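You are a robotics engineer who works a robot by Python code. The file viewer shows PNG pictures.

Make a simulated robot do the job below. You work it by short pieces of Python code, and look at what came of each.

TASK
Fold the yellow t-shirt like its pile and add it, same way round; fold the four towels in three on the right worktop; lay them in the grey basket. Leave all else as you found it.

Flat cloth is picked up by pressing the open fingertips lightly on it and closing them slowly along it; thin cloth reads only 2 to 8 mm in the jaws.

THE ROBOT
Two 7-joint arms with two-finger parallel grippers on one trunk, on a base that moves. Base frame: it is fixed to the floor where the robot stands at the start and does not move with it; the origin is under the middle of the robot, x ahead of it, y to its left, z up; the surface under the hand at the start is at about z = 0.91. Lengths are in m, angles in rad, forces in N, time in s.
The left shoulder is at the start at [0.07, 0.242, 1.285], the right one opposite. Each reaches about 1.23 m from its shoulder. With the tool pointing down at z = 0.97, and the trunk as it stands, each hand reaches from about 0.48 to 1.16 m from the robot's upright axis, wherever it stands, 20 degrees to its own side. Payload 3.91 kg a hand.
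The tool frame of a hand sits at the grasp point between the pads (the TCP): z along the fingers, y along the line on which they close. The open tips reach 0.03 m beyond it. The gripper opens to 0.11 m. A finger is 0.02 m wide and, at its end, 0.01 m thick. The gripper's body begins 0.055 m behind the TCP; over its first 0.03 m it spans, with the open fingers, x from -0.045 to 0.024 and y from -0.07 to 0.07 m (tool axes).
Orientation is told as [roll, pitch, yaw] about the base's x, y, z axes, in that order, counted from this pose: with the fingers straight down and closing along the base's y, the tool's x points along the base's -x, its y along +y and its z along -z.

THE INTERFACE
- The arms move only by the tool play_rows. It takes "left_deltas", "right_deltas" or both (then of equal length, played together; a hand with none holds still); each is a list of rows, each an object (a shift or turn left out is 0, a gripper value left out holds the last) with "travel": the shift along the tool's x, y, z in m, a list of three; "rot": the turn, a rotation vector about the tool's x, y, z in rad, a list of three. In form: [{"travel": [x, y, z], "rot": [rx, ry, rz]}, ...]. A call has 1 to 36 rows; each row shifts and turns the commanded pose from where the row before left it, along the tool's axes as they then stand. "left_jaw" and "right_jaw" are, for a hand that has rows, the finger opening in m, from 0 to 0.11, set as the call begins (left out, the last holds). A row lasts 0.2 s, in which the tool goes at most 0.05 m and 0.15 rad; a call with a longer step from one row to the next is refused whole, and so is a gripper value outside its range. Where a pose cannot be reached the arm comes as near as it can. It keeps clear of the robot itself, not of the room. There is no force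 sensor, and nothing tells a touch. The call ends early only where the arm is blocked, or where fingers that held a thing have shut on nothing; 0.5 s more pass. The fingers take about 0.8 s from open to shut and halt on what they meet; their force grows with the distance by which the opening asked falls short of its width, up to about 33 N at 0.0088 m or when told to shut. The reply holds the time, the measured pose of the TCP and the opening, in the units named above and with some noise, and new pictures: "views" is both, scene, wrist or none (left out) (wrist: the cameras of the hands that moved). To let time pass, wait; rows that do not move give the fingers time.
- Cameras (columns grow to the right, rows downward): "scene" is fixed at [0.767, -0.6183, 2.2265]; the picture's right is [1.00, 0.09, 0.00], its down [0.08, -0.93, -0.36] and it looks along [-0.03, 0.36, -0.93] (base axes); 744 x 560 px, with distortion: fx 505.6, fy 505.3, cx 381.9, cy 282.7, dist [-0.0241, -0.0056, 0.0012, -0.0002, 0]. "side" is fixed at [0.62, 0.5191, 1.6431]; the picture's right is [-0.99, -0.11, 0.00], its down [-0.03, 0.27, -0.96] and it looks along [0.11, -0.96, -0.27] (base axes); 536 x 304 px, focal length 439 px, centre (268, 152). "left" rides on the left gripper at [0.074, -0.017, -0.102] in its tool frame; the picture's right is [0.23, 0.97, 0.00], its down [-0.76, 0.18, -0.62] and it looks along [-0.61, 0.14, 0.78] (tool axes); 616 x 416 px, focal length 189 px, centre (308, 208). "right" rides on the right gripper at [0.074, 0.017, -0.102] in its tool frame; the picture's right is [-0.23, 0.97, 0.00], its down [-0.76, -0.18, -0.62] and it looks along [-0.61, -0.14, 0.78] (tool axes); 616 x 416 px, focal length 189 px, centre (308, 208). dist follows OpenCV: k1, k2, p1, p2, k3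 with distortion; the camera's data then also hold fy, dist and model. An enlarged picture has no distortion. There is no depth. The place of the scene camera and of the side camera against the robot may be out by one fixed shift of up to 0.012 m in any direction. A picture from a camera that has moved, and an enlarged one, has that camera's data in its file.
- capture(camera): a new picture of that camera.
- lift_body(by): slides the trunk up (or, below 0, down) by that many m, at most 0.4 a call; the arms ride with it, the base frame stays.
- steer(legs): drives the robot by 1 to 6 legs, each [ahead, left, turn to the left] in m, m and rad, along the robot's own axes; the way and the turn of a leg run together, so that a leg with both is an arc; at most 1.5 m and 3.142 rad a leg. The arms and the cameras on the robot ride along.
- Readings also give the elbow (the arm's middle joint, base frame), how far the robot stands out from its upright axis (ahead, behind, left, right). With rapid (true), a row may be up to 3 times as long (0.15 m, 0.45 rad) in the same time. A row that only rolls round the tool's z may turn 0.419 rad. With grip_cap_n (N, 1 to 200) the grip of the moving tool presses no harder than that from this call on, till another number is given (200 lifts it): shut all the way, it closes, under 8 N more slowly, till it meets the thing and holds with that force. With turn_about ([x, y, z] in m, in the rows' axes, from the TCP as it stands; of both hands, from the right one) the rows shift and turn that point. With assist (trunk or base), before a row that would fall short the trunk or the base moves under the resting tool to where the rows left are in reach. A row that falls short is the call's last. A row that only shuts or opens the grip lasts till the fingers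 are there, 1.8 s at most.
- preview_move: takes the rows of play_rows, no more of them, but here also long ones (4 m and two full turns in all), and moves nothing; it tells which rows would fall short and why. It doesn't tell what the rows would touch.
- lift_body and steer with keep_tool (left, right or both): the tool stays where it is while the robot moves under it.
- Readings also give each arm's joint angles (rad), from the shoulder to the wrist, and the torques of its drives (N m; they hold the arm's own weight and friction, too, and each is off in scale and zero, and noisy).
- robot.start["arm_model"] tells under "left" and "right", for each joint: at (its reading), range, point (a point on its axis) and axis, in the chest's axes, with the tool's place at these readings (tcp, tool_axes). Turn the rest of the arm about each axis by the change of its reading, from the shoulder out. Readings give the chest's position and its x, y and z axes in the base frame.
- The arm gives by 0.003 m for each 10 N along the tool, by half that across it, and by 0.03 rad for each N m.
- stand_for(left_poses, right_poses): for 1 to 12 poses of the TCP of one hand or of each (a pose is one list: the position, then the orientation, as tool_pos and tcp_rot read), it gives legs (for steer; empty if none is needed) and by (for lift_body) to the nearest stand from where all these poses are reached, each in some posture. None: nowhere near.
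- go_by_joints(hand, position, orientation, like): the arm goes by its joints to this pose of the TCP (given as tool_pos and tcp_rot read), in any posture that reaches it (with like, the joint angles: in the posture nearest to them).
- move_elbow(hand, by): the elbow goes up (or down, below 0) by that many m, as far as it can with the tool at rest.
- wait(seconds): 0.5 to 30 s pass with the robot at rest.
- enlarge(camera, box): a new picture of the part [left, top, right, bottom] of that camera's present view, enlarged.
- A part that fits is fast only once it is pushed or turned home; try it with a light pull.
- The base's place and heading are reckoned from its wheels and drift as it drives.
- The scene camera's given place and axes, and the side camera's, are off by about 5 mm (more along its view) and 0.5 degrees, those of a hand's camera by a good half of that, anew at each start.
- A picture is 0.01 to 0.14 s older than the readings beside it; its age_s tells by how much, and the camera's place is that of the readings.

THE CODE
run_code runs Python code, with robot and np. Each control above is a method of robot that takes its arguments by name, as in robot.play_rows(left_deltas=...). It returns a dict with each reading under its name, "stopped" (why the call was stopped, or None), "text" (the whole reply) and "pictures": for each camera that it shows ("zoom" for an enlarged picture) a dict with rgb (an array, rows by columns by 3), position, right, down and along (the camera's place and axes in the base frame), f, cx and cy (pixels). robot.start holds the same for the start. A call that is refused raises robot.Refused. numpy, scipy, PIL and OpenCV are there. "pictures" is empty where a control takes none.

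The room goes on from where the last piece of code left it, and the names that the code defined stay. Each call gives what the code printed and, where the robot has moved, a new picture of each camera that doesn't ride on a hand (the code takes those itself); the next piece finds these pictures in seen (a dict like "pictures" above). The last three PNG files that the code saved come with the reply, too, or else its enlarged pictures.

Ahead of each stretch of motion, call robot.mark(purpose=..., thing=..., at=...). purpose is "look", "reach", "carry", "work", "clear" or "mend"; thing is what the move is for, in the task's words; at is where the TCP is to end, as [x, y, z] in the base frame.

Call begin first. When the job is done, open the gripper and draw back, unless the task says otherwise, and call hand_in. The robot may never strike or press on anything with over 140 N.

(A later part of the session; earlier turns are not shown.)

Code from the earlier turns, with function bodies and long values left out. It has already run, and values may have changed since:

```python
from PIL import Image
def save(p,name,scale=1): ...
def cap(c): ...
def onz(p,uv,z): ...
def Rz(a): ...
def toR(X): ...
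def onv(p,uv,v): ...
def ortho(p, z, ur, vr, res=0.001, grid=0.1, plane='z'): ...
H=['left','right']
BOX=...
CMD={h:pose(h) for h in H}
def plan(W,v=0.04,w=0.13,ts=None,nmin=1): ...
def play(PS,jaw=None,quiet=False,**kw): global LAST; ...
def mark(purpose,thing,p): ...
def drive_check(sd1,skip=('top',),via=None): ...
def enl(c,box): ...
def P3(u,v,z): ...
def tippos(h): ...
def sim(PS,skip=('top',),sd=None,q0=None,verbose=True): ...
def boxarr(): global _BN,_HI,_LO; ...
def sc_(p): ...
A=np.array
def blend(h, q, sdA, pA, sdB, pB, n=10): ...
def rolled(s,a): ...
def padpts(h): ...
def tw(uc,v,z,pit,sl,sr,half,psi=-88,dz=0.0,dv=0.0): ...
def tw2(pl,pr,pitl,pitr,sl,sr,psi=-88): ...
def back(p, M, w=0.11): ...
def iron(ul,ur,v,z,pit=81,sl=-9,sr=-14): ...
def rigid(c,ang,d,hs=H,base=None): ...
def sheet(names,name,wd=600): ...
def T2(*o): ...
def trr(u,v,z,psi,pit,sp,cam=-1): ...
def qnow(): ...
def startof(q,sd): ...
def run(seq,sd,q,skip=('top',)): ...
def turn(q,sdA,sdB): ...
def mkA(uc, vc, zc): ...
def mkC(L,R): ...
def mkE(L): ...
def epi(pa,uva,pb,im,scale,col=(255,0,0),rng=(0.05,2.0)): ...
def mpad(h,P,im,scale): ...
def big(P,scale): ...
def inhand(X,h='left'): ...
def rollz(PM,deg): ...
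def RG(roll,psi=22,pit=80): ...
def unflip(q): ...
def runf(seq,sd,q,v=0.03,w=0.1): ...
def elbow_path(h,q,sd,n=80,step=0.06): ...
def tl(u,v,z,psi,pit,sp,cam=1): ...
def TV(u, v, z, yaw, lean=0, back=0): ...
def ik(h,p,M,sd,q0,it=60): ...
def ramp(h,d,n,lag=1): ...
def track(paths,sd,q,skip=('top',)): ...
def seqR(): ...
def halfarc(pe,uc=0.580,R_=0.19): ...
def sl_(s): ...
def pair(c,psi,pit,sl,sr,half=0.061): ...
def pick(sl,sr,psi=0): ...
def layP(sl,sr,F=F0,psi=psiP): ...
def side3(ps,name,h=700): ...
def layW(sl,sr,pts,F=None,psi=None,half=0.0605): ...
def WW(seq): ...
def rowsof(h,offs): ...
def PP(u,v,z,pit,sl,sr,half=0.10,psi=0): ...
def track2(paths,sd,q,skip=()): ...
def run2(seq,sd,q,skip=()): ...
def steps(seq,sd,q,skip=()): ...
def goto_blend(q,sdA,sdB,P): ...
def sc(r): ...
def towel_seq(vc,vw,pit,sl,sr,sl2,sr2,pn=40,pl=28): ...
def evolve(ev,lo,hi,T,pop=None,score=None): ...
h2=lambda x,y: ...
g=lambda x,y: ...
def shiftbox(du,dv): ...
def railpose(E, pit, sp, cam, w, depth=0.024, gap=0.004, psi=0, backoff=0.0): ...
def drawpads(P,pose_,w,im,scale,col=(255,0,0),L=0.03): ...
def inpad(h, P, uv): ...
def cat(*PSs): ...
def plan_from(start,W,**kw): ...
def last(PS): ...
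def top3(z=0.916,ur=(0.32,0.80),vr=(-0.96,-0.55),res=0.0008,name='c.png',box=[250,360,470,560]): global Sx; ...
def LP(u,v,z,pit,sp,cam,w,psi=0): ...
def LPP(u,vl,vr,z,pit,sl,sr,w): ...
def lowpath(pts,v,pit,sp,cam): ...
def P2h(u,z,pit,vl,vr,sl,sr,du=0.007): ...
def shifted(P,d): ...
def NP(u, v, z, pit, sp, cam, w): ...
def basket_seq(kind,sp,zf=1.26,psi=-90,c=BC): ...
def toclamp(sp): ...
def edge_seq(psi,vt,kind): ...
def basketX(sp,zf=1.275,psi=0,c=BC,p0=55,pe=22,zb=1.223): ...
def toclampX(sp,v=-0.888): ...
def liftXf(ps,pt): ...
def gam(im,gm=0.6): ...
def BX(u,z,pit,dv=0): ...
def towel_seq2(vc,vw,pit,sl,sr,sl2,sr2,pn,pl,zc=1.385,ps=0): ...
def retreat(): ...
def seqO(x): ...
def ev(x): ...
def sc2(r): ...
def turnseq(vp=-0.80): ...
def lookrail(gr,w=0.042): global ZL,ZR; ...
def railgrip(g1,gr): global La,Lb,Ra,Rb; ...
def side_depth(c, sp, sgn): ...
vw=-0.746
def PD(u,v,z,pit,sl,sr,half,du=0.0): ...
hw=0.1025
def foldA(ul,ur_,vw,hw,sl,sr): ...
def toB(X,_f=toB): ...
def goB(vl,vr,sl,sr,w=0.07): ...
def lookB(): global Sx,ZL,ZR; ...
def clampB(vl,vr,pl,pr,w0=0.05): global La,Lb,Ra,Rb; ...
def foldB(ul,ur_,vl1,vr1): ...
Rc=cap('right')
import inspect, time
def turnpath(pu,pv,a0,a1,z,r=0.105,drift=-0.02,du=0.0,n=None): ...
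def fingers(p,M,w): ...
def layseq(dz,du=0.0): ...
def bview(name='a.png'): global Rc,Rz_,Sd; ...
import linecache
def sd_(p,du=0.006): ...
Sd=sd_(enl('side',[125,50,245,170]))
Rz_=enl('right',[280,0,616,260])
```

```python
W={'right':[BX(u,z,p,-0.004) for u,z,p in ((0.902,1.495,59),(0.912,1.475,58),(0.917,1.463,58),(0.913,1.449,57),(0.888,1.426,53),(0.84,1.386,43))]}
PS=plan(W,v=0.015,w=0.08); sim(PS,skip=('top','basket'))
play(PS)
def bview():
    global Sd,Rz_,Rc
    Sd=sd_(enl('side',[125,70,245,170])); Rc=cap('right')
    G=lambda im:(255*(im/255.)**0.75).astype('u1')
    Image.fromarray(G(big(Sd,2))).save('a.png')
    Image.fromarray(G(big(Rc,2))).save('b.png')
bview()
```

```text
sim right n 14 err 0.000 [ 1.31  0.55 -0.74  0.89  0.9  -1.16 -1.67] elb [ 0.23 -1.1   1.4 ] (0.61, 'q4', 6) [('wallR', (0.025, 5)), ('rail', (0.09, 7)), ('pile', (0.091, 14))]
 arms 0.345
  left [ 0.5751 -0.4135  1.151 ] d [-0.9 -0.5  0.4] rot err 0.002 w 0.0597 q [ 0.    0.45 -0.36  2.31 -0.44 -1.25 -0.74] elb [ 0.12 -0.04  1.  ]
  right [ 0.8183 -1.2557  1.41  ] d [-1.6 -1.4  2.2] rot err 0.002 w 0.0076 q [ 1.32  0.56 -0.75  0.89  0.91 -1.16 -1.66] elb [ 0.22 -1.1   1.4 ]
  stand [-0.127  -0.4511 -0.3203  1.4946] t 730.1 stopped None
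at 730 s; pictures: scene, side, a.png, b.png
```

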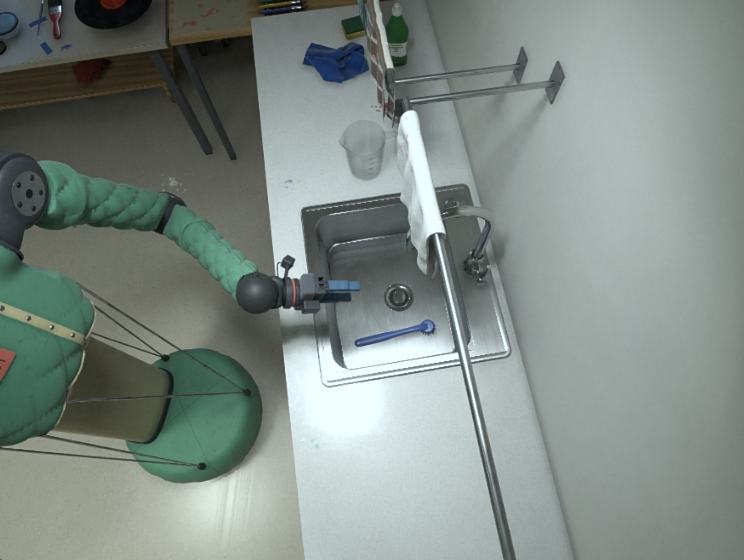

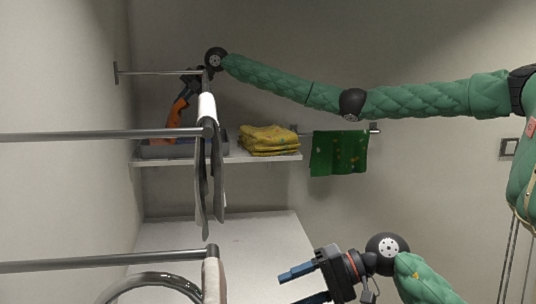

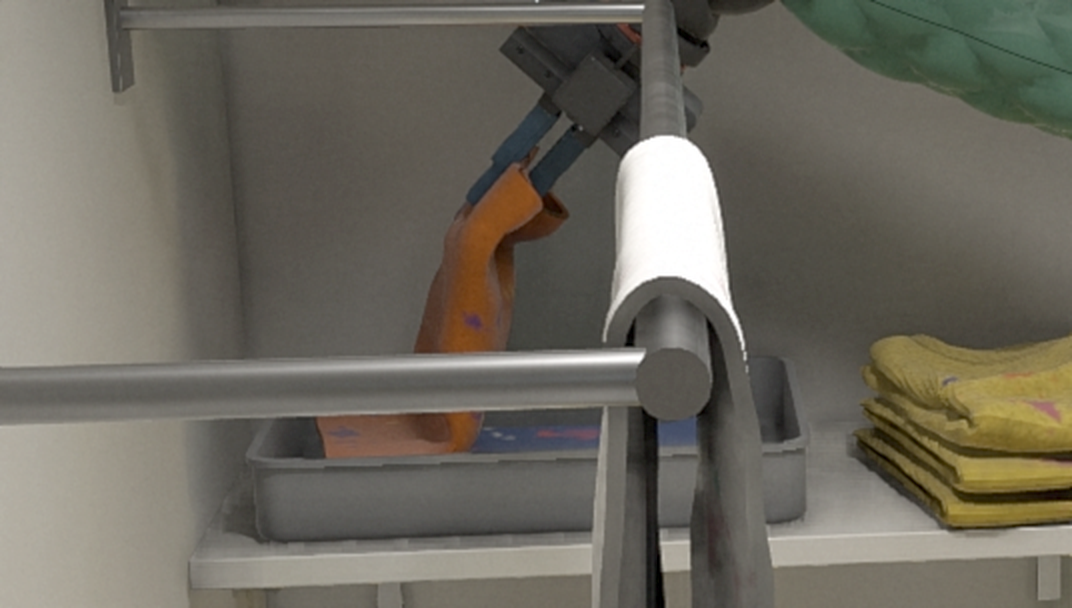

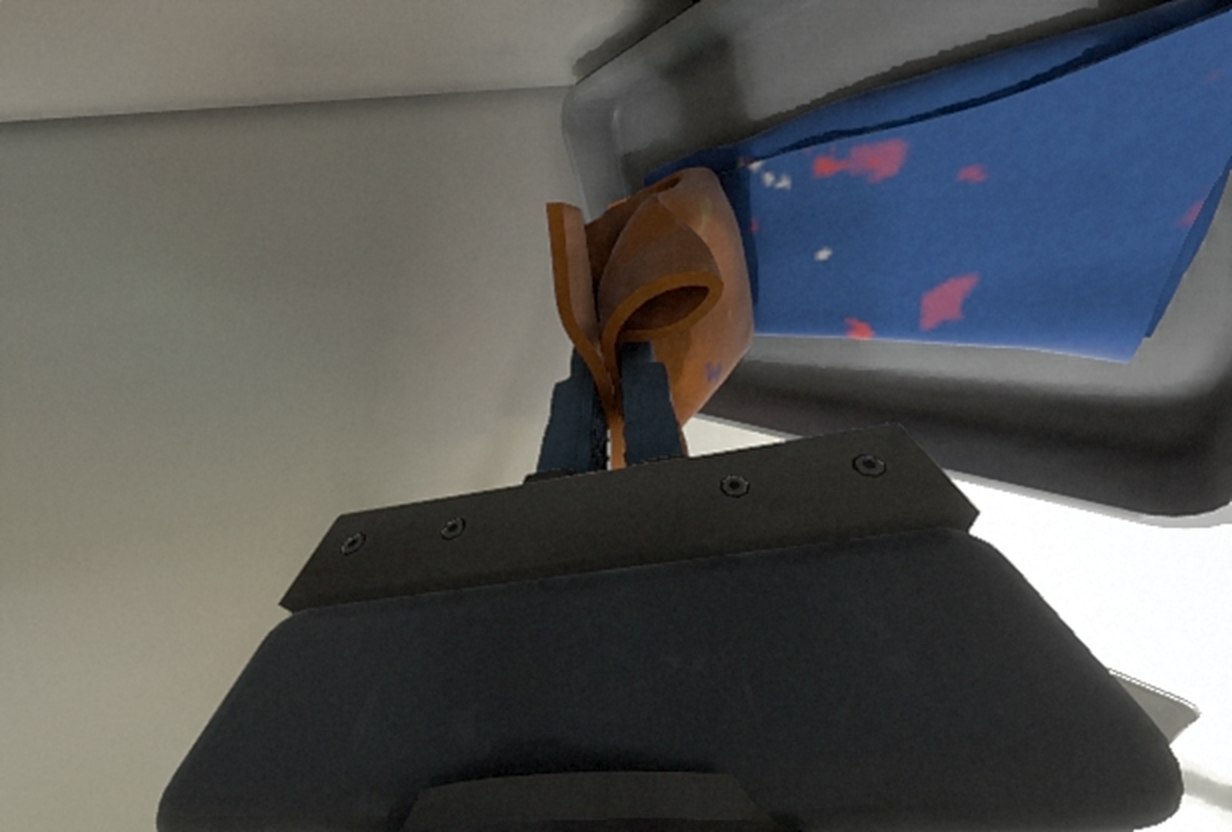

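```python
print(onv(Sd,h2(325,455),-1.20),onv(Sd,h2(317,417),-1.30))
W={'right':[BX(u,z,p,-0.006) for u,z,p in ((0.79,1.343,31),(0.755,1.31,21),(0.74,1.29,16))]}
PS=plan(W,v=0.015,w=0.08); sim(PS,skip=('top','basket'))
play(PS); bview()
```

```text
[ 0.9437 -1.2     1.2501] [ 0.9602 -1.3     1.2491]
 sim right n 11 err 0.000 [ 1.28  0.61 -0.85  0.94  0.94 -1.55 -1.67] elb [ 0.21 -1.12  1.39] (0.46, 'q6', 11) [('wallR', (0.027, 5)), ('pile', (0.049, 11)), ('rail', (0.096, 0))]
 arms 0.345
  left [ 0.5753 -0.4134  1.1509] d [-0.8 -0.3  0.3] rot err 0.001 w 0.0597 q [ 0.    0.45 -0.36  2.31 -0.44 -1.25 -0.74] elb [ 0.12 -0.04  1.  ]
  right [ 0.7317 -1.2528  1.3205] d [-0.3 -1.2  1.9] rot err 0.003 w 0.0076 q [ 1.28  0.6  -0.84  0.94  0.93 -1.56 -1.67] elb [ 0.2  -1.11  1.39]
  stand [-0.127  -0.4511 -0.3203  1.4946] t 733.5 stopped None
at 734 s; pictures: scene, side, a.png, b.png
```

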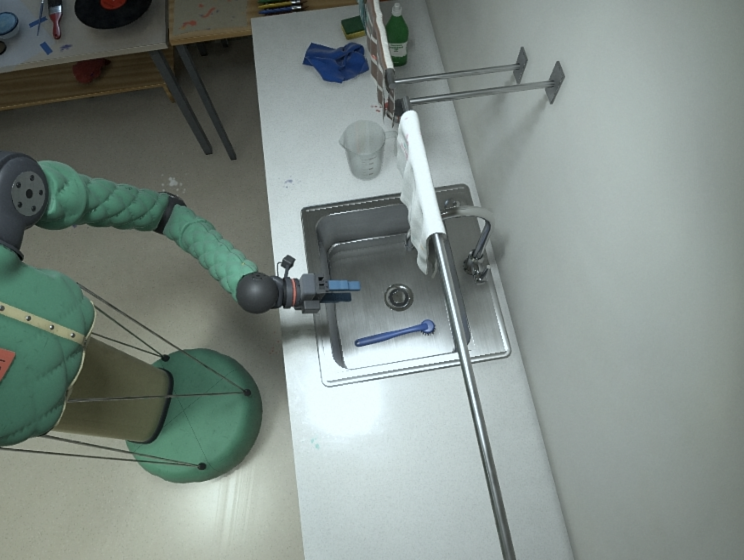

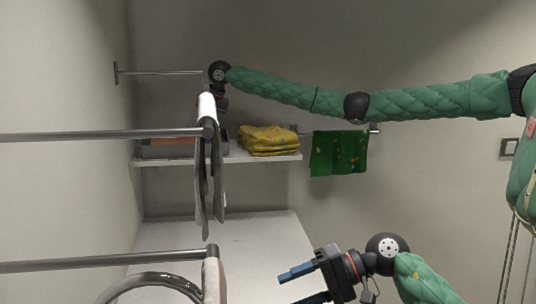

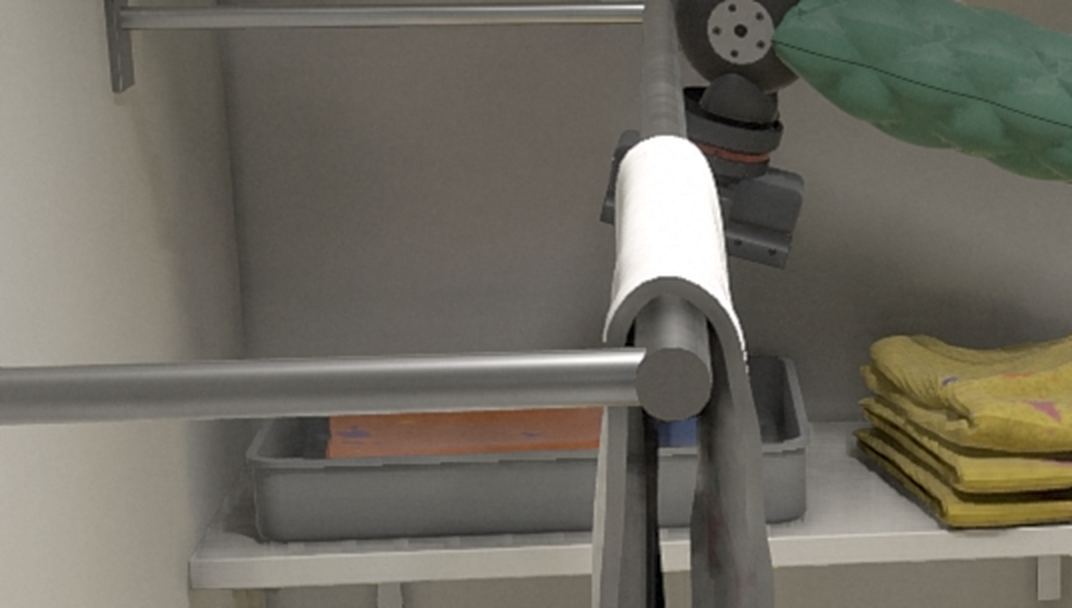

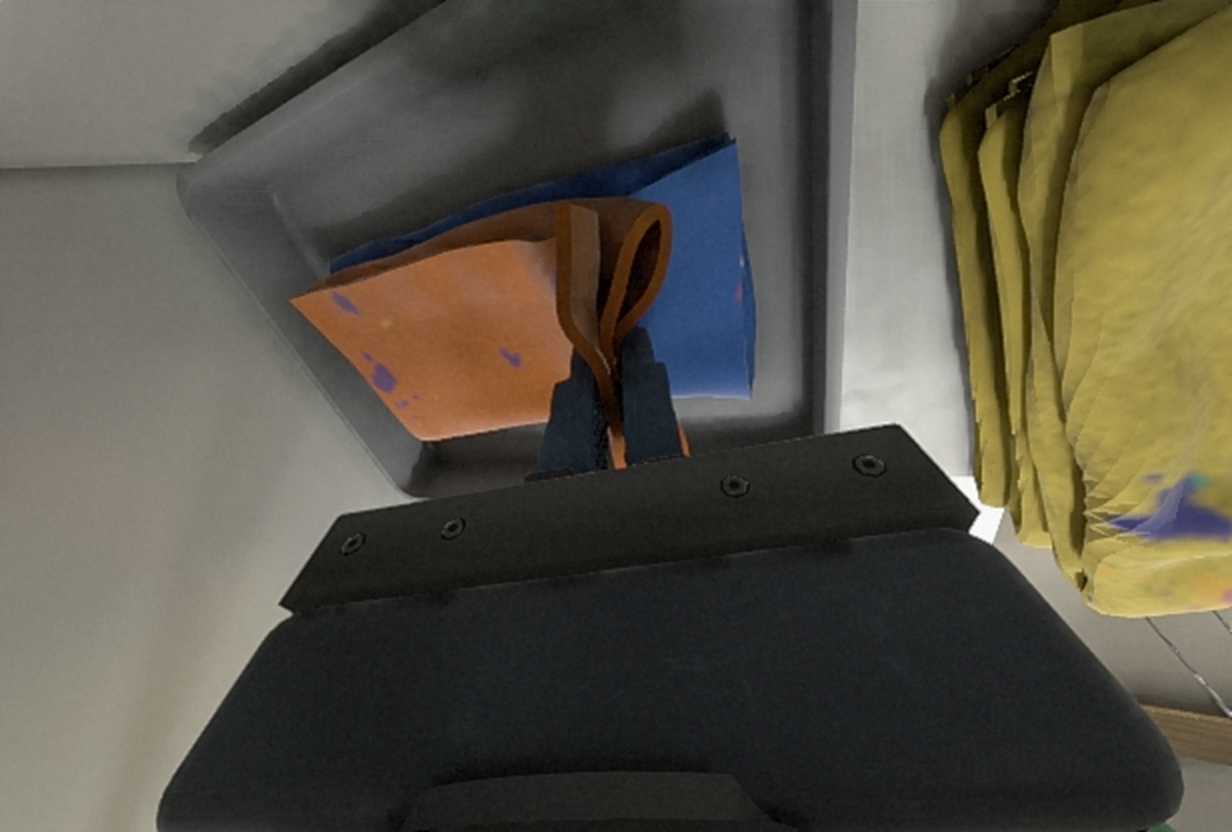

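```python
def findcode(s,n=3,w=900):
    out=[]
    for k,v in list(linecache.cache.items()):
        if k.startswith('code'):
            try: txt=''.join(v[2])
            except Exception: continue
            if s in txt and 'findcode' not in txt: out.append((int(k[4:]),txt))
    out.sort()
    for k,t in out[-n:]: print('-----',k); print(t[:w])
findcode('BX(0.735,1.37',2,1500)
findcode('jaw=0.10',2,900)
```

```text
----- 338
st=CMD['right']
P0={'right':[st]+[shifted(st,o) for o in ((0,0,0),(-0.001,0,0),(-0.002,0,0.001),(-0.003,0,0.003),(-0.004,0,0.012),(-0.005,0,0.03),(-0.005,0,0.055))]}
P1=plan_from(last(P0),{'right':[BX(0.735,1.37,25,0.01),BX(0.72,1.42,38,0.04)]},v=0.035,w=0.12)
PS=cat(P0,P1); sim(PS)
mark('clear','blue towel',P3(0.72,-1.21,1.42))
play(PS,jaw=0.10)
Rc=cap('right'); Sd=sd_(enl('side',[120,100,250,175]))
ur=(0.62,1.02);vr=(-1.42,-1.08)
Image.fromarray(gam(np.hstack([big(Rc,1.5),np.pad(ortho(Rc,1.24,ur,vr,0.00065,0.05),((0,30),(0,0),(0,0)))[:624]]))).save('a.png'); Image.fromarray(gam(big(Sd,2))).save('b.png')
----- 338
st=CMD['right']
P0={'right':[st]+[shifted(st,o) for o in ((0,0,0),(-0.001,0,0),(-0.002,0,0.001),(-0.003,0,0.003),(-0.004,0,0.012),(-0.005,0,0.03),(-0.005,0,0.055))]}
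P1=plan_from(last(P0),{'right':[BX(0.735,1.37,25,0.01),BX(0.72,1.42,38,0.04)]},v=0.035,w=0.12)
PS=cat(P0,P1); sim(PS)
mark('clear','blue towel',P3(0.72,-1.21,1.42))
play(PS,jaw=0.10)
Rc=cap('right'); Sd=sd_(enl('side',[120,100,250,175]))
ur=(0.62,1.02);vr=(-1.42,-1.08)
Image.fromarray(gam(np.hstack([big(Rc,1.5),np.pad(ortho(Rc,1.24,ur,vr,0.00065,0.05),((0,30),(0,0),(0,0)))[:624]]))).save('a.png'); Image.fromarray(gam(big(Sd,2))).save('b.png')
at 734 s; pictures: none, as the robot has not moved
```

```python
def relB(dz,thing):
    global Rc,Sd
    st=CMD['right']
    P0={'right':[st]+[shifted(st,o) for o in ((0,0,0),(-0.001,0,0),(-0.002,0,0.001),(-0.003,0,0.003),(-0.004,0,0.012),(-0.005,0,0.03),(-0.005,0,0.055))]}
    P1=plan_from(last(P0),{'right':[BX(0.733,1.37+dz,25,0.01),BX(0.72,1.42+dz,38,0.04)]},v=0.035,w=0.12)
    PS=cat(P0,P1); sim(PS)
    mark('clear',thing,P3(0.72,-1.21,1.42+dz))
    play(PS,jaw=0.10)
    Rc=cap('right'); Sd=sd_(enl('side',[120,100,250,175]))
    ur=(0.62,1.02);vr=(-1.42,-1.08)
    Image.fromarray(gam(np.hstack([big(Rc,1.5),np.pad(ortho(Rc,1.24+dz,ur,vr,0.00065,0.05),((0,30),(0,0),(0,0)))[:624]]))).save('a.png'); Image.fromarray(gam(big(Sd,2))).save('b.png')
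relB(0.02,'orange towel')
```

```text
sim right n 12 err 0.000 [ 1.23  0.74 -0.7   1.34  0.94 -1.44 -1.47] elb [ 0.14 -1.16  1.38] (0.39, 'q6', 7) [('wallR', (0.028, 0)), ('pile', (0.049, 2)), ('rail', (0.075, 12))]
 arms 0.345
  left [ 0.5755 -0.4133  1.1508] d [-0.6 -0.3  0.2] rot err 0.001 w 0.0597 q [ 0.01  0.45 -0.36  2.3  -0.44 -1.25 -0.74] elb [ 0.12 -0.04  1.  ]
  right [ 0.7014 -1.2044  1.4648] d [-0.5 -0.3  1.3] rot err 0.004 w 0.1001 q [ 1.24  0.74 -0.71  1.34  0.94 -1.44 -1.47] elb [ 0.13 -1.16  1.38]
  stand [-0.127  -0.4511 -0.3203  1.4944] t 737.1 stopped None
at 737 s; pictures: scene, side, a.png, b.png
```

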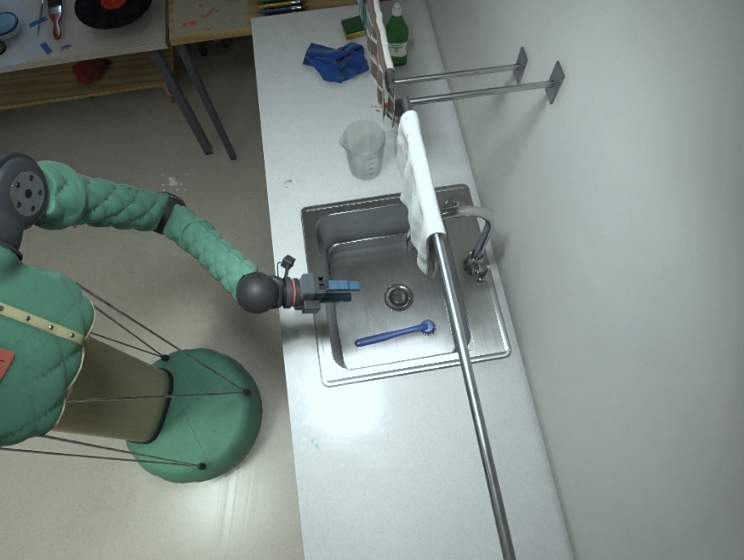

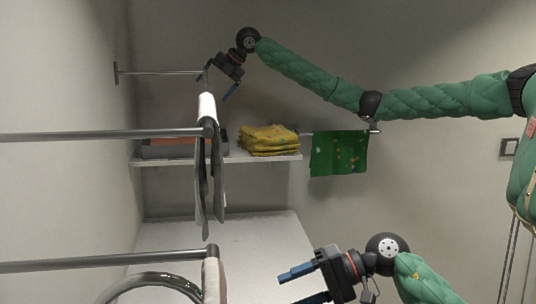

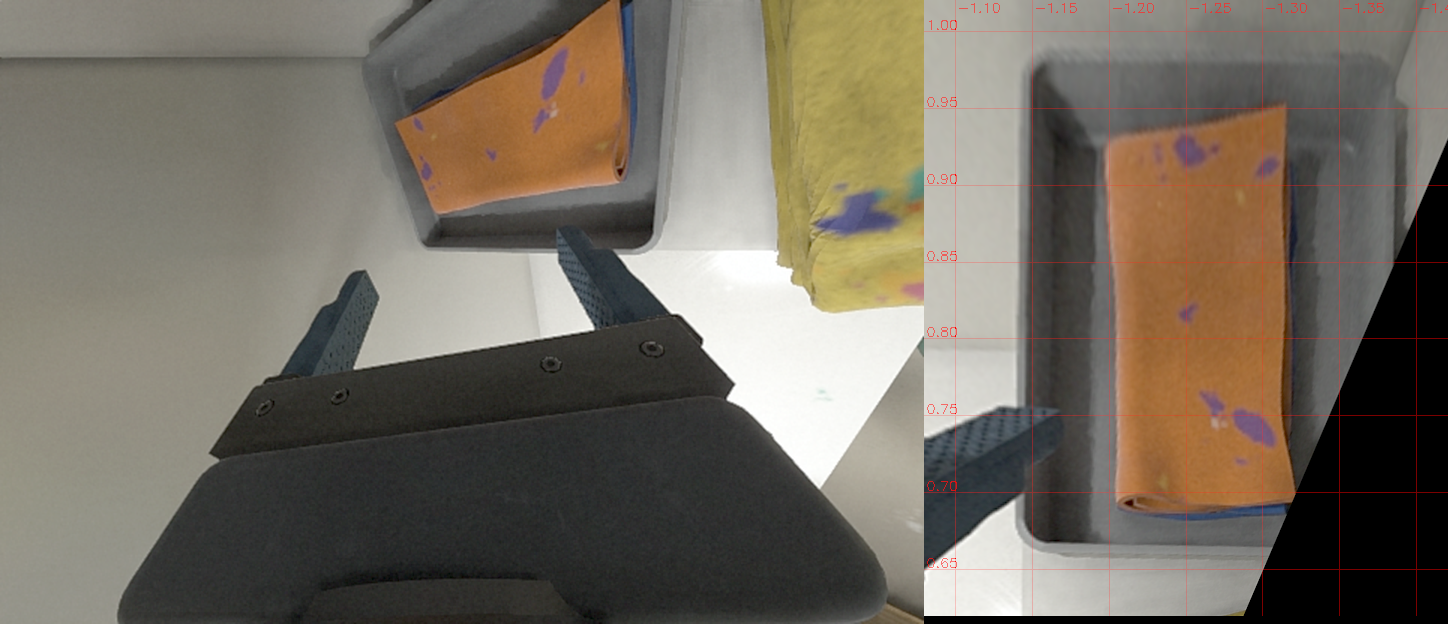

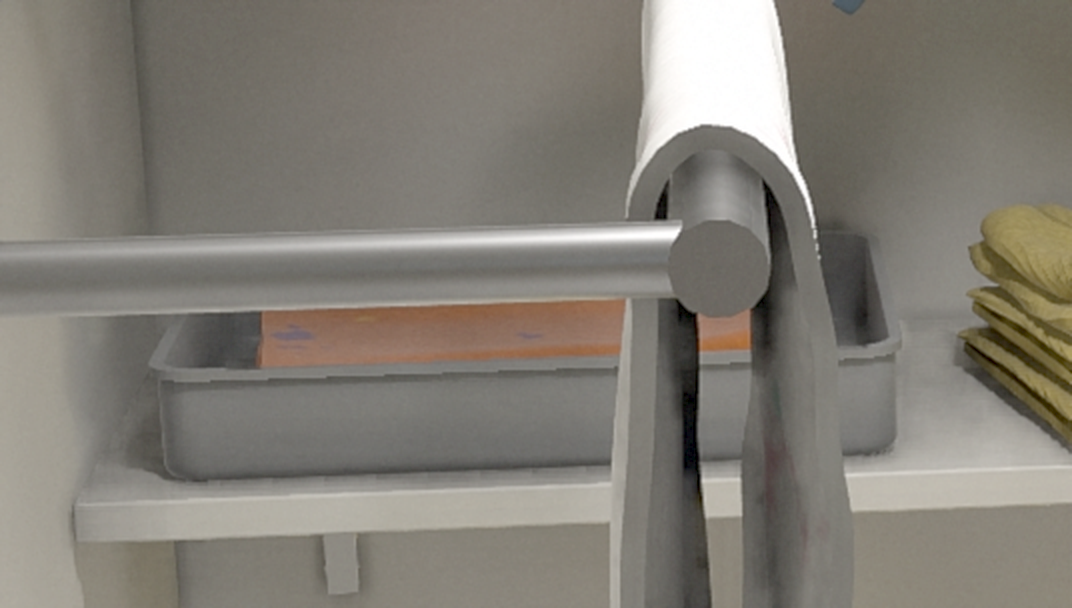

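```python
Lw=cap('left'); Sw=sc_(enl('scene',[360,90,520,300])); Dw=sd_(enl('side',[150,60,270,300]))
Image.fromarray(gam(big(Lw,2))).save('a.png'); save(Sw,'b.png',2); save(Dw,'c.png',2.5)
print(Sw['rgb'].shape,Dw['rgb'].shape)
```

```text
(564, 744, 3) (304, 536, 3)
at 737 s; pictures: a.png, b.png, c.png
```

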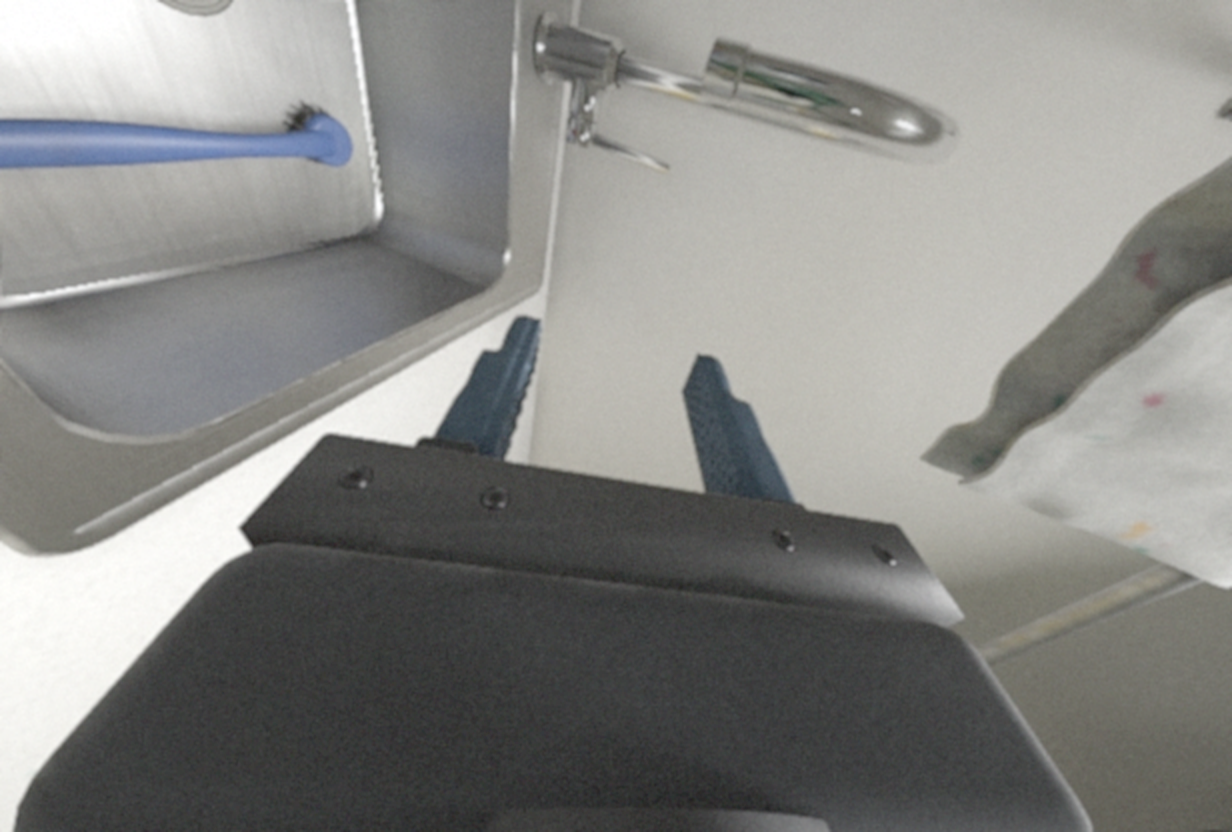

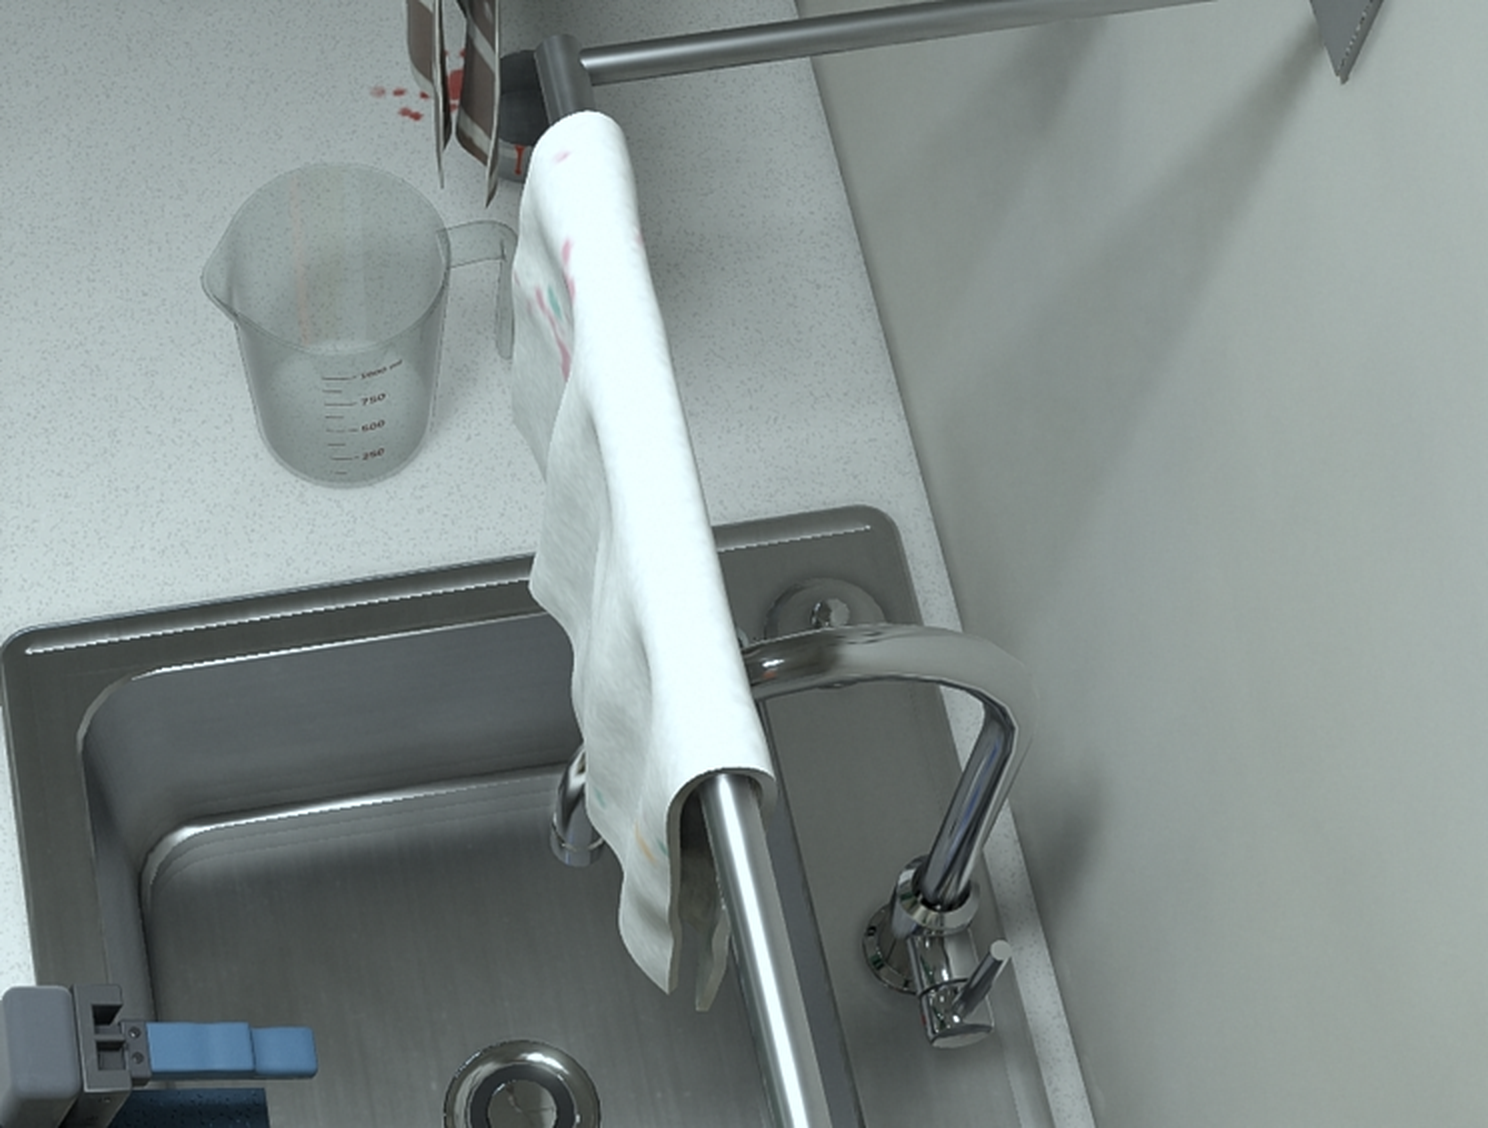

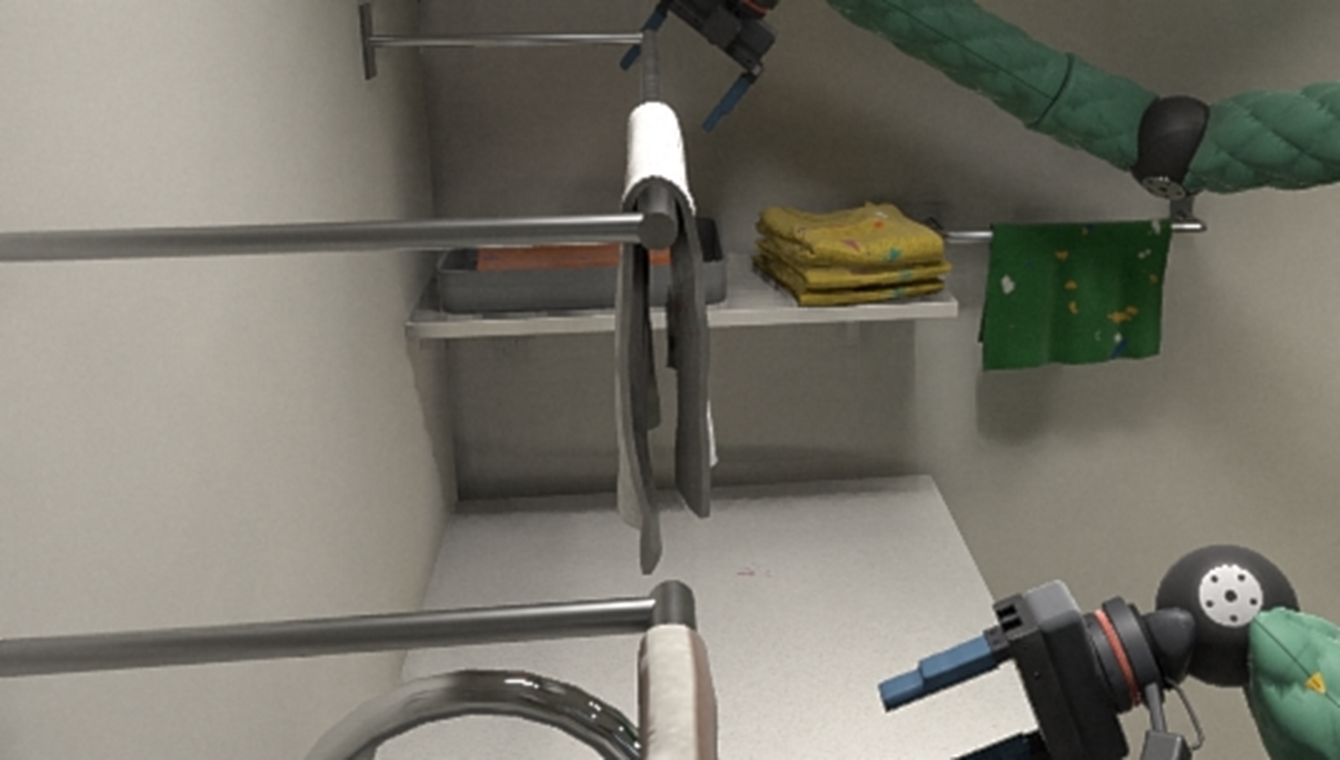

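```python
d25=lambda x,y:(x/2.5,y/2.5)
print('FR',T2((Lw,h2(962,483)),(Sw,h2(668,993))),'BR',T2((Lw,h2(922,458)),(Sw,h2(703,1008))))
print('FL',T2((Sw,h2(513,415)),(Dw,d25(706,516))),'BL',onv(Dw,d25(648,573),-0.245))
print('spout',T2((Lw,h2(712,65)),(Sw,h2(575,858))),'tap top',T2((Lw,h2(955,128)),(Dw,d25(490,670))))
print('edge',[toR(onz(Sw,h2(*p),1.368)).round(3) for p in ((513,415),(545,475),(530,585),(572,640),(575,720),(590,820),(622,880),(620,935),(668,993))])
print('top ends',toR(onz(Sw,h2(585,112),1.535)),toR(onz(Sw,h2(725,768),1.535)))
```

```text
FR (array([ 0.735, -0.484,  1.371]), array([0.0021, 0.0021])) BR (array([ 0.75 , -0.484,  1.349]), array([0.003, 0.003]))
FL (array([ 0.722, -0.245,  1.371]), array([0.0019, 0.0019])) BL [ 0.748  -0.245   1.3439]
spout (array([ 0.748, -0.313,  1.116]), array([0.0007, 0.0007])) tap top (array([ 0.832, -0.305,  1.263]), array([0.001, 0.001]))
edge [array([ 0.725, -0.243,  1.368]), array([ 0.732, -0.27 ,  1.368]), array([ 0.718, -0.315,  1.368]), array([ 0.729, -0.34 ,  1.368]), array([ 0.724, -0.372,  1.368]), array([ 0.722, -0.412,  1.368]), array([ 0.729, -0.436,  1.368]), array([ 0.724, -0.456,  1.368]), array([ 0.736, -0.48 ,  1.368])]
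top ends [ 0.7425 -0.2456  1.535 ] [ 0.7395 -0.4786  1.535 ]
at 737 s; pictures: none, as the robot has not moved
```

```python
BOX['tap']=(A([0.735,-0.335,0.91]),A([0.982,-0.285,1.20])); BOX['tap2']=(A([0.77,-0.335,1.20]),A([0.93,-0.285,1.268])); boxarr()
qn=qnow()
def seqW(x):
    vc=-0.3635; vw=x[11]; pit=x[10]; sl,sr=x[4],x[5]; sl2,sr2=x[6],x[7]; pn,pl=x[8],x[9]
    EL=P3(0.728,-0.264,1.371); ER=P3(0.727,-0.462,1.371)
    f=lambda b:{'left':railpose(EL,pit,sl,1,0.042,backoff=b),'right':railpose(ER,pit,sr,-1,0.042,backoff=b)}
    mx=lambda s:(sl+(sl2-sl)*s,sr+(sr2-sr)*s)
    S=[('pre',{'left':[tl(0.55,-0.30,1.25,0,104,sl),f(0.07)['left']],'right':[trr(0.56,-0.80,1.34,0,90,sr/2),f(0.07)['right']]}),('grasp',WW([f(0)])),
       ('pull',WW([PP(0.665,vc,1.455,115,sl,sr,0.098),PP(0.56,vc,1.485,82,*mx(0.2)),PP(0.46,vc-0.02,1.45,66,*mx(0.5)),PP(0.385,vc-0.13,1.38,(66+pn)/2,*mx(0.8),0.103),PP(0.35,vw+0.06,1.31,pn,sl2,sr2,0.103),PP(0.343,vw,1.2,(pn+pl)/2,sl2,sr2,0.103),PP(0.375,vw,1.10,pl,sl2,sr2,0.103)]))]
    return S+towel_seq2(vc,vw,pit,sl,sr,sl2,sr2,pn,pl)[3:]
def ev(x): return run2(seqW(x),x[:4],qn,('white',))[:-1]
t0=time.time()
pop=evolve(ev,A([-0.38,-0.56,-0.45,1.494,-15,-15,-2,-10,40,30,135,-0.7461]),A([-0.24,-0.30,0.05,1.4941,15,15,10,4,62,48,145,-0.746]),55,score=sc2)
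print(len(pop))
for s,x,r in pop[:8]: print(round(s,4),x.round(2),r)
```

```text
299
-0.0505 [ -0.36  -0.46  -0.12   1.49  10.6  -13.4    7.51   2.15  46.39  35.6  140.83  -0.75] ((0.05, 'l tap2 s0 9'), 0.0, (0.03, 'r q2 15'), (0.53, 'l q6 11'))
-0.05 [ -0.33  -0.41  -0.15   1.49  10.31 -15.     7.39   2.69  47.13  39.23 140.42  -0.75] ((0.051, 'l tap2 s0 9'), 0.0, (0.04, 'r q2 9'), (0.57, 'l q7 6'))
-0.05 [ -0.33  -0.55   0.01   1.49   1.17  15.     7.71   1.87  49.59  41.35 137.63  -0.75] ((0.053, 'l tap2 s0 10'), 0.0, (0.02, 'r q2 16'), (0.51, 'r q6 37'))
-0.05 [ -0.34  -0.56   0.05   1.49  11.16  14.79   6.63   0.94  48.61  40.66 136.04  -0.75] ((0.054, 'l rail2 s9 10'), 0.0, (0.02, 'r q2 16'), (0.51, 'l q6 12'))
-0.0495 [ -0.34  -0.56   0.05   1.49  10.13   9.58   0.48   1.48  62.    43.54 139.27  -0.75] ((0.053, 'l tap2 s0 10'), 0.0, (0.03, 'r q2 16'), (0.55, 'r q7 13'))
-0.049 [ -0.32  -0.38  -0.17   1.49   9.02 -12.19   6.38   3.29  46.23  34.94 142.37  -0.75] ((0.048, 'l tap2 s0 9'), 0.0, (0.02, 'r q2 14'), (0.49, 'l q6 11'))
-0.049 [ -0.34  -0.49   0.01   1.49  10.39 -13.01   5.98  -2.74  50.41  39.27 143.42  -0.75] ((0.047, 'l tap2 s0 10'), 0.0, (0.03, 'r q2 7'), (0.5, 'r q6 37'))
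-0.0485 [ -0.34  -0.56   0.05   1.49  11.43  13.03   6.65   0.66  51.81  36.94 138.61  -0.75] ((0.051, 'l rail2 s9 10'), 0.0, (0.01, 'r q2 16'), (0.51, 'r q6 37'))
at 737 s; pictures: none, as the robot has not moved
```

```python
def seqW2(pit,sl,sr,sl2,sr2,dv,vc=-0.3635):
    EL=P3(0.728,-0.264,1.371); ER=P3(0.727,-0.462,1.371)
    f=lambda b:{'left':railpose(EL,pit,sl,1,0.042,backoff=b),'right':railpose(ER,pit,sr,-1,0.042,backoff=b)}
    mx=lambda s:(sl+(sl2-sl)*s,sr+(sr2-sr)*s)
    return [('pre',{'left':[tl(0.52,-0.26,1.25,0,104,sl),f(0.07)['left']],'right':[trr(0.56,-0.66,1.35,0,92,sr/2),f(0.07)['right']]}),('grasp',WW([f(0)])),
       ('pull',WW([PP(0.665,vc,1.455,115,sl,sr,0.098),PP(0.56,vc,1.485,82,*mx(0.2)),PP(0.46,vc+dv*0.2,1.45,66,*mx(0.5),0.102),PP(0.38,vc+dv*0.6,1.37,60,sl2,sr2,0.103),PP(0.345,vc+dv,1.285,56,sl2,sr2,0.103)]))]
for sv in (-0.21,-0.26,-0.30,-0.34):
    sdW=A([-0.30,sv,-0.29,1.494]); dv=-0.746-(-0.485-sv)+0.3635
    print(sv,round(dv,3)); drive_check(sdW)
    for sl,sr in ((2,-10),(8,-12)):
        print('  ',sl,sr,run2(seqW2(143,sl,sr,5,-7,dv),sdW,qn,('white',))[:-1])
```

```text
-0.21 -0.107
[(('right', 'rail'), 0.048), (('right', 'brk'), 0.07), (('right', 'wallR'), 0.083), (('right', 'green'), 0.113), (('right', 'grail'), 0.12)]
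   2 -10 ((0.046, 'l tap2 s0 8'), 0.0, (0.06, 'r q2 7'), (0.76, 'l q7 10'))
   8 -12 ((0.047, 'l tap2 s0 8'), 0.0, (0.04, 'l q6 15'), (0.94, 'l q7 10'))
-0.26 -0.158
[(('right', 'rail'), 0.053), (('right', 'brk'), 0.076), (('right', 'wallR'), 0.083), (('right', 'green'), 0.113), (('right', 'grail'), 0.12)]
   2 -10 ((0.046, 'l tap2 s0 9'), 0.0, (0.05, 'r q2 8'), (0.79, 'l q7 11'))
   8 -12 ((0.047, 'l tap2 s0 9'), 0.0, (0.04, 'l q6 16'), (0.92, 'l q7 11'))
-0.3 -0.197
[(('right', 'rail'), 0.057), (('right', 'brk'), 0.082), (('right', 'wallR'), 0.083), (('right', 'green'), 0.113), (('right', 'grail'), 0.12)]
   2 -10 ((0.046, 'l tap2 s0 9'), 0.0, (0.03, 'l q6 17'), (0.91, 'l q7 11'))
   8 -12 ((0.047, 'l tap2 s0 9'), 0.163, (0.02, 'l q6 17'), (1.64, 'l q7 15'))
-0.34 -0.237
[(('right', 'rail'), 0.063), (('right', 'wallR'), 0.083), (('right', 'brk'), 0.088), (('right', 'green'), 0.113), (('right', 'grail'), 0.12)]
   2 -10 ((0.046, 'l tap2 s0 10'), 0.0, (0.02, 'r q2 7'), (0.95, 'l q7 12'))
   8 -12 ((0.047, 'l tap2 s0 10'), 0.107, (0.02, 'r q2 10'), (1.45, 'l q7 16'))
at 737 s; pictures: none, as the robot has not moved
```

```python
def relpose(P,sdA,sdBb):
    # pose that, held while driving from sdA to sdBb, becomes P
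    Rr=Rz(sdA[2]-sdBb[2]); p=A([sdA[0],sdA[1],0])+Rr@(P[0]-A([sdBb[0],sdBb[1],0])); return (p,Rr@P[1])
def seqW3(x):
    sdW=A([x[0],x[1],x[2],1.494]); sd2=A([x[3],x[4],x[5],1.494]); pit,sl,sr,sl2,sr2,pn,pl=x[6:13]; vc=-0.3635
    EL=P3(0.728,-0.264,1.371); ER=P3(0.727,-0.462,1.371)
    f=lambda b:{'left':railpose(EL,pit,sl,1,0.042,backoff=b),'right':railpose(ER,pit,sr,-1,0.042,backoff=b)}
    mx=lambda s:(sl+(sl2-sl)*s,sr+(sr2-sr)*s)
    E=PP(0.345,vw,1.285,pn,sl2,sr2,0.103); E={h:relpose(E[h],sdW,sd2) for h in H}
    c=np.mean([E[h][0]+0.03*E[h][1][:,2] for h in H],0); dv=c[1]-vc; ps=np.degrees(sdW[2]-sd2[2])
    S1=[('pre',{'left':[tl(0.52,-0.26,1.25,0,104,sl),f(0.07)['left']],'right':[trr(0.56,-0.66,1.35,0,92,sr/2),f(0.07)['right']]}),('grasp',WW([f(0)])),
       ('pull',WW([PP(0.665,vc,1.455,115,sl,sr,0.098),PP(0.56,vc,1.485,82,*mx(0.2)),PP(0.46,vc+dv*0.2,1.45,66,*mx(0.5),0.102,ps*0.3),PP((0.415+c[0])/2,vc+dv*0.6,1.37,(64+pn)/2,sl2,sr2,0.103,ps*0.7),E]))]
    S2=[('drag',WW([PD(0.343,vw,1.20,(2*pn+pl)/3,sl2,sr2,hw),PD(0.375,vw,1.10,pl,sl2,sr2,hw),PD(0.45,vw,0.995,26,sl2,sr2,hw),PD(0.55,vw,0.958,16,sl2,sr2,hw),PD(0.668,vw,0.95,10,sl2,sr2,hw)]))]+towel_seq2(vc,vw,pit,sl,sr,sl2,sr2,pn,pl)[4:]
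    return sdW,S1,sd2,S2
def merge(r1,r2): return (min(r1[0],r2[0]),max(r1[1],r2[1]),min(r1[2],r2[2]),max(r1[3],r2[3]))
def ev(x):
    sdW,S1,sd2,S2=seqW3(x); r1=run2(S1,sdW,qn,('white',)); r2=run2(S2,sd2,r1[-1],('white',)); return merge(r1,r2)
lo=A([-0.38,-0.36,-0.35,-0.33,-0.52,-0.33,136,-14,-15,-2,-10,45,32]); hi=A([-0.24,-0.15,0.05,-0.27,-0.45,-0.22,145,14,8,10,4,62,45])
pop=evolve(ev,lo,hi,55,score=sc2); print(len(pop))
for s,x,r in pop[:8]: print(round(s,4),x.round(2),r)
```

```text
325
-0.0515 [ -0.34  -0.2   -0.35  -0.28  -0.51  -0.28 137.79 -14.   -13.63   4.88  -6.71  55.46  41.71] ((0.05, 'l tap2 s0 8'), 0.0, (0.02, 'l q2 16'), (0.48, 'l q7 10'))
-0.0515 [ -0.38  -0.2   -0.35  -0.28  -0.51  -0.29 136.76 -14.   -10.52   5.53  -1.31  55.88  38.91] ((0.051, 'l tap2 s0 9'), 0.0, (0.03, 'l q2 10'), (0.51, 'l q7 11'))
-0.0515 [ -0.37  -0.2   -0.35  -0.27  -0.5   -0.31 136.58 -14.    -6.74   4.86  -2.77  59.43  37.26] ((0.052, 'l tap2 s0 9'), 0.0, (0.03, 'l q2 10'), (0.51, 'l q7 11'))
-0.051 [ -0.36  -0.17  -0.35  -0.28  -0.5   -0.27 136.   -13.35 -15.     3.21  -2.72  49.36  45.  ] ((0.053, 'l tap2 s0 8'), 0.0, (0.02, 'l q2 16'), (0.49, 'l q7 10'))
-0.051 [ -0.35  -0.15  -0.35  -0.28  -0.48  -0.28 137.08 -13.57 -15.     3.63  -1.86  54.6   44.64] ((0.051, 'l tap2 s0 8'), 0.0, (0.01, 'l q2 16'), (0.46, 'l q7 11'))
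-0.051 [ -0.35  -0.15  -0.35  -0.28  -0.49  -0.26 136.   -13.62 -12.29   5.52  -4.84  58.24  45.  ] ((0.052, 'l tap2 s0 8'), 0.0, (0.01, 'l q2 10'), (0.46, 'l q7 10'))
-0.051 [ -0.33  -0.16  -0.35  -0.27  -0.49  -0.26 136.   -10.62 -10.74   3.66  -6.11  47.45  44.67] ((0.053, 'l tap2 s0 8'), 0.0, (0.02, 'l q2 18'), (0.49, 'l q7 10'))
-0.051 [ -0.34  -0.15  -0.35  -0.28  -0.49  -0.24 136.08 -14.    -7.67   2.34  -2.76  51.52  43.55] ((0.052, 'l tap2 s0 8'), 0.0, (0.01, 'l q2 15'), (0.46, 'l q7 10'))
at 737 s; pictures: none, as the robot has not moved
```

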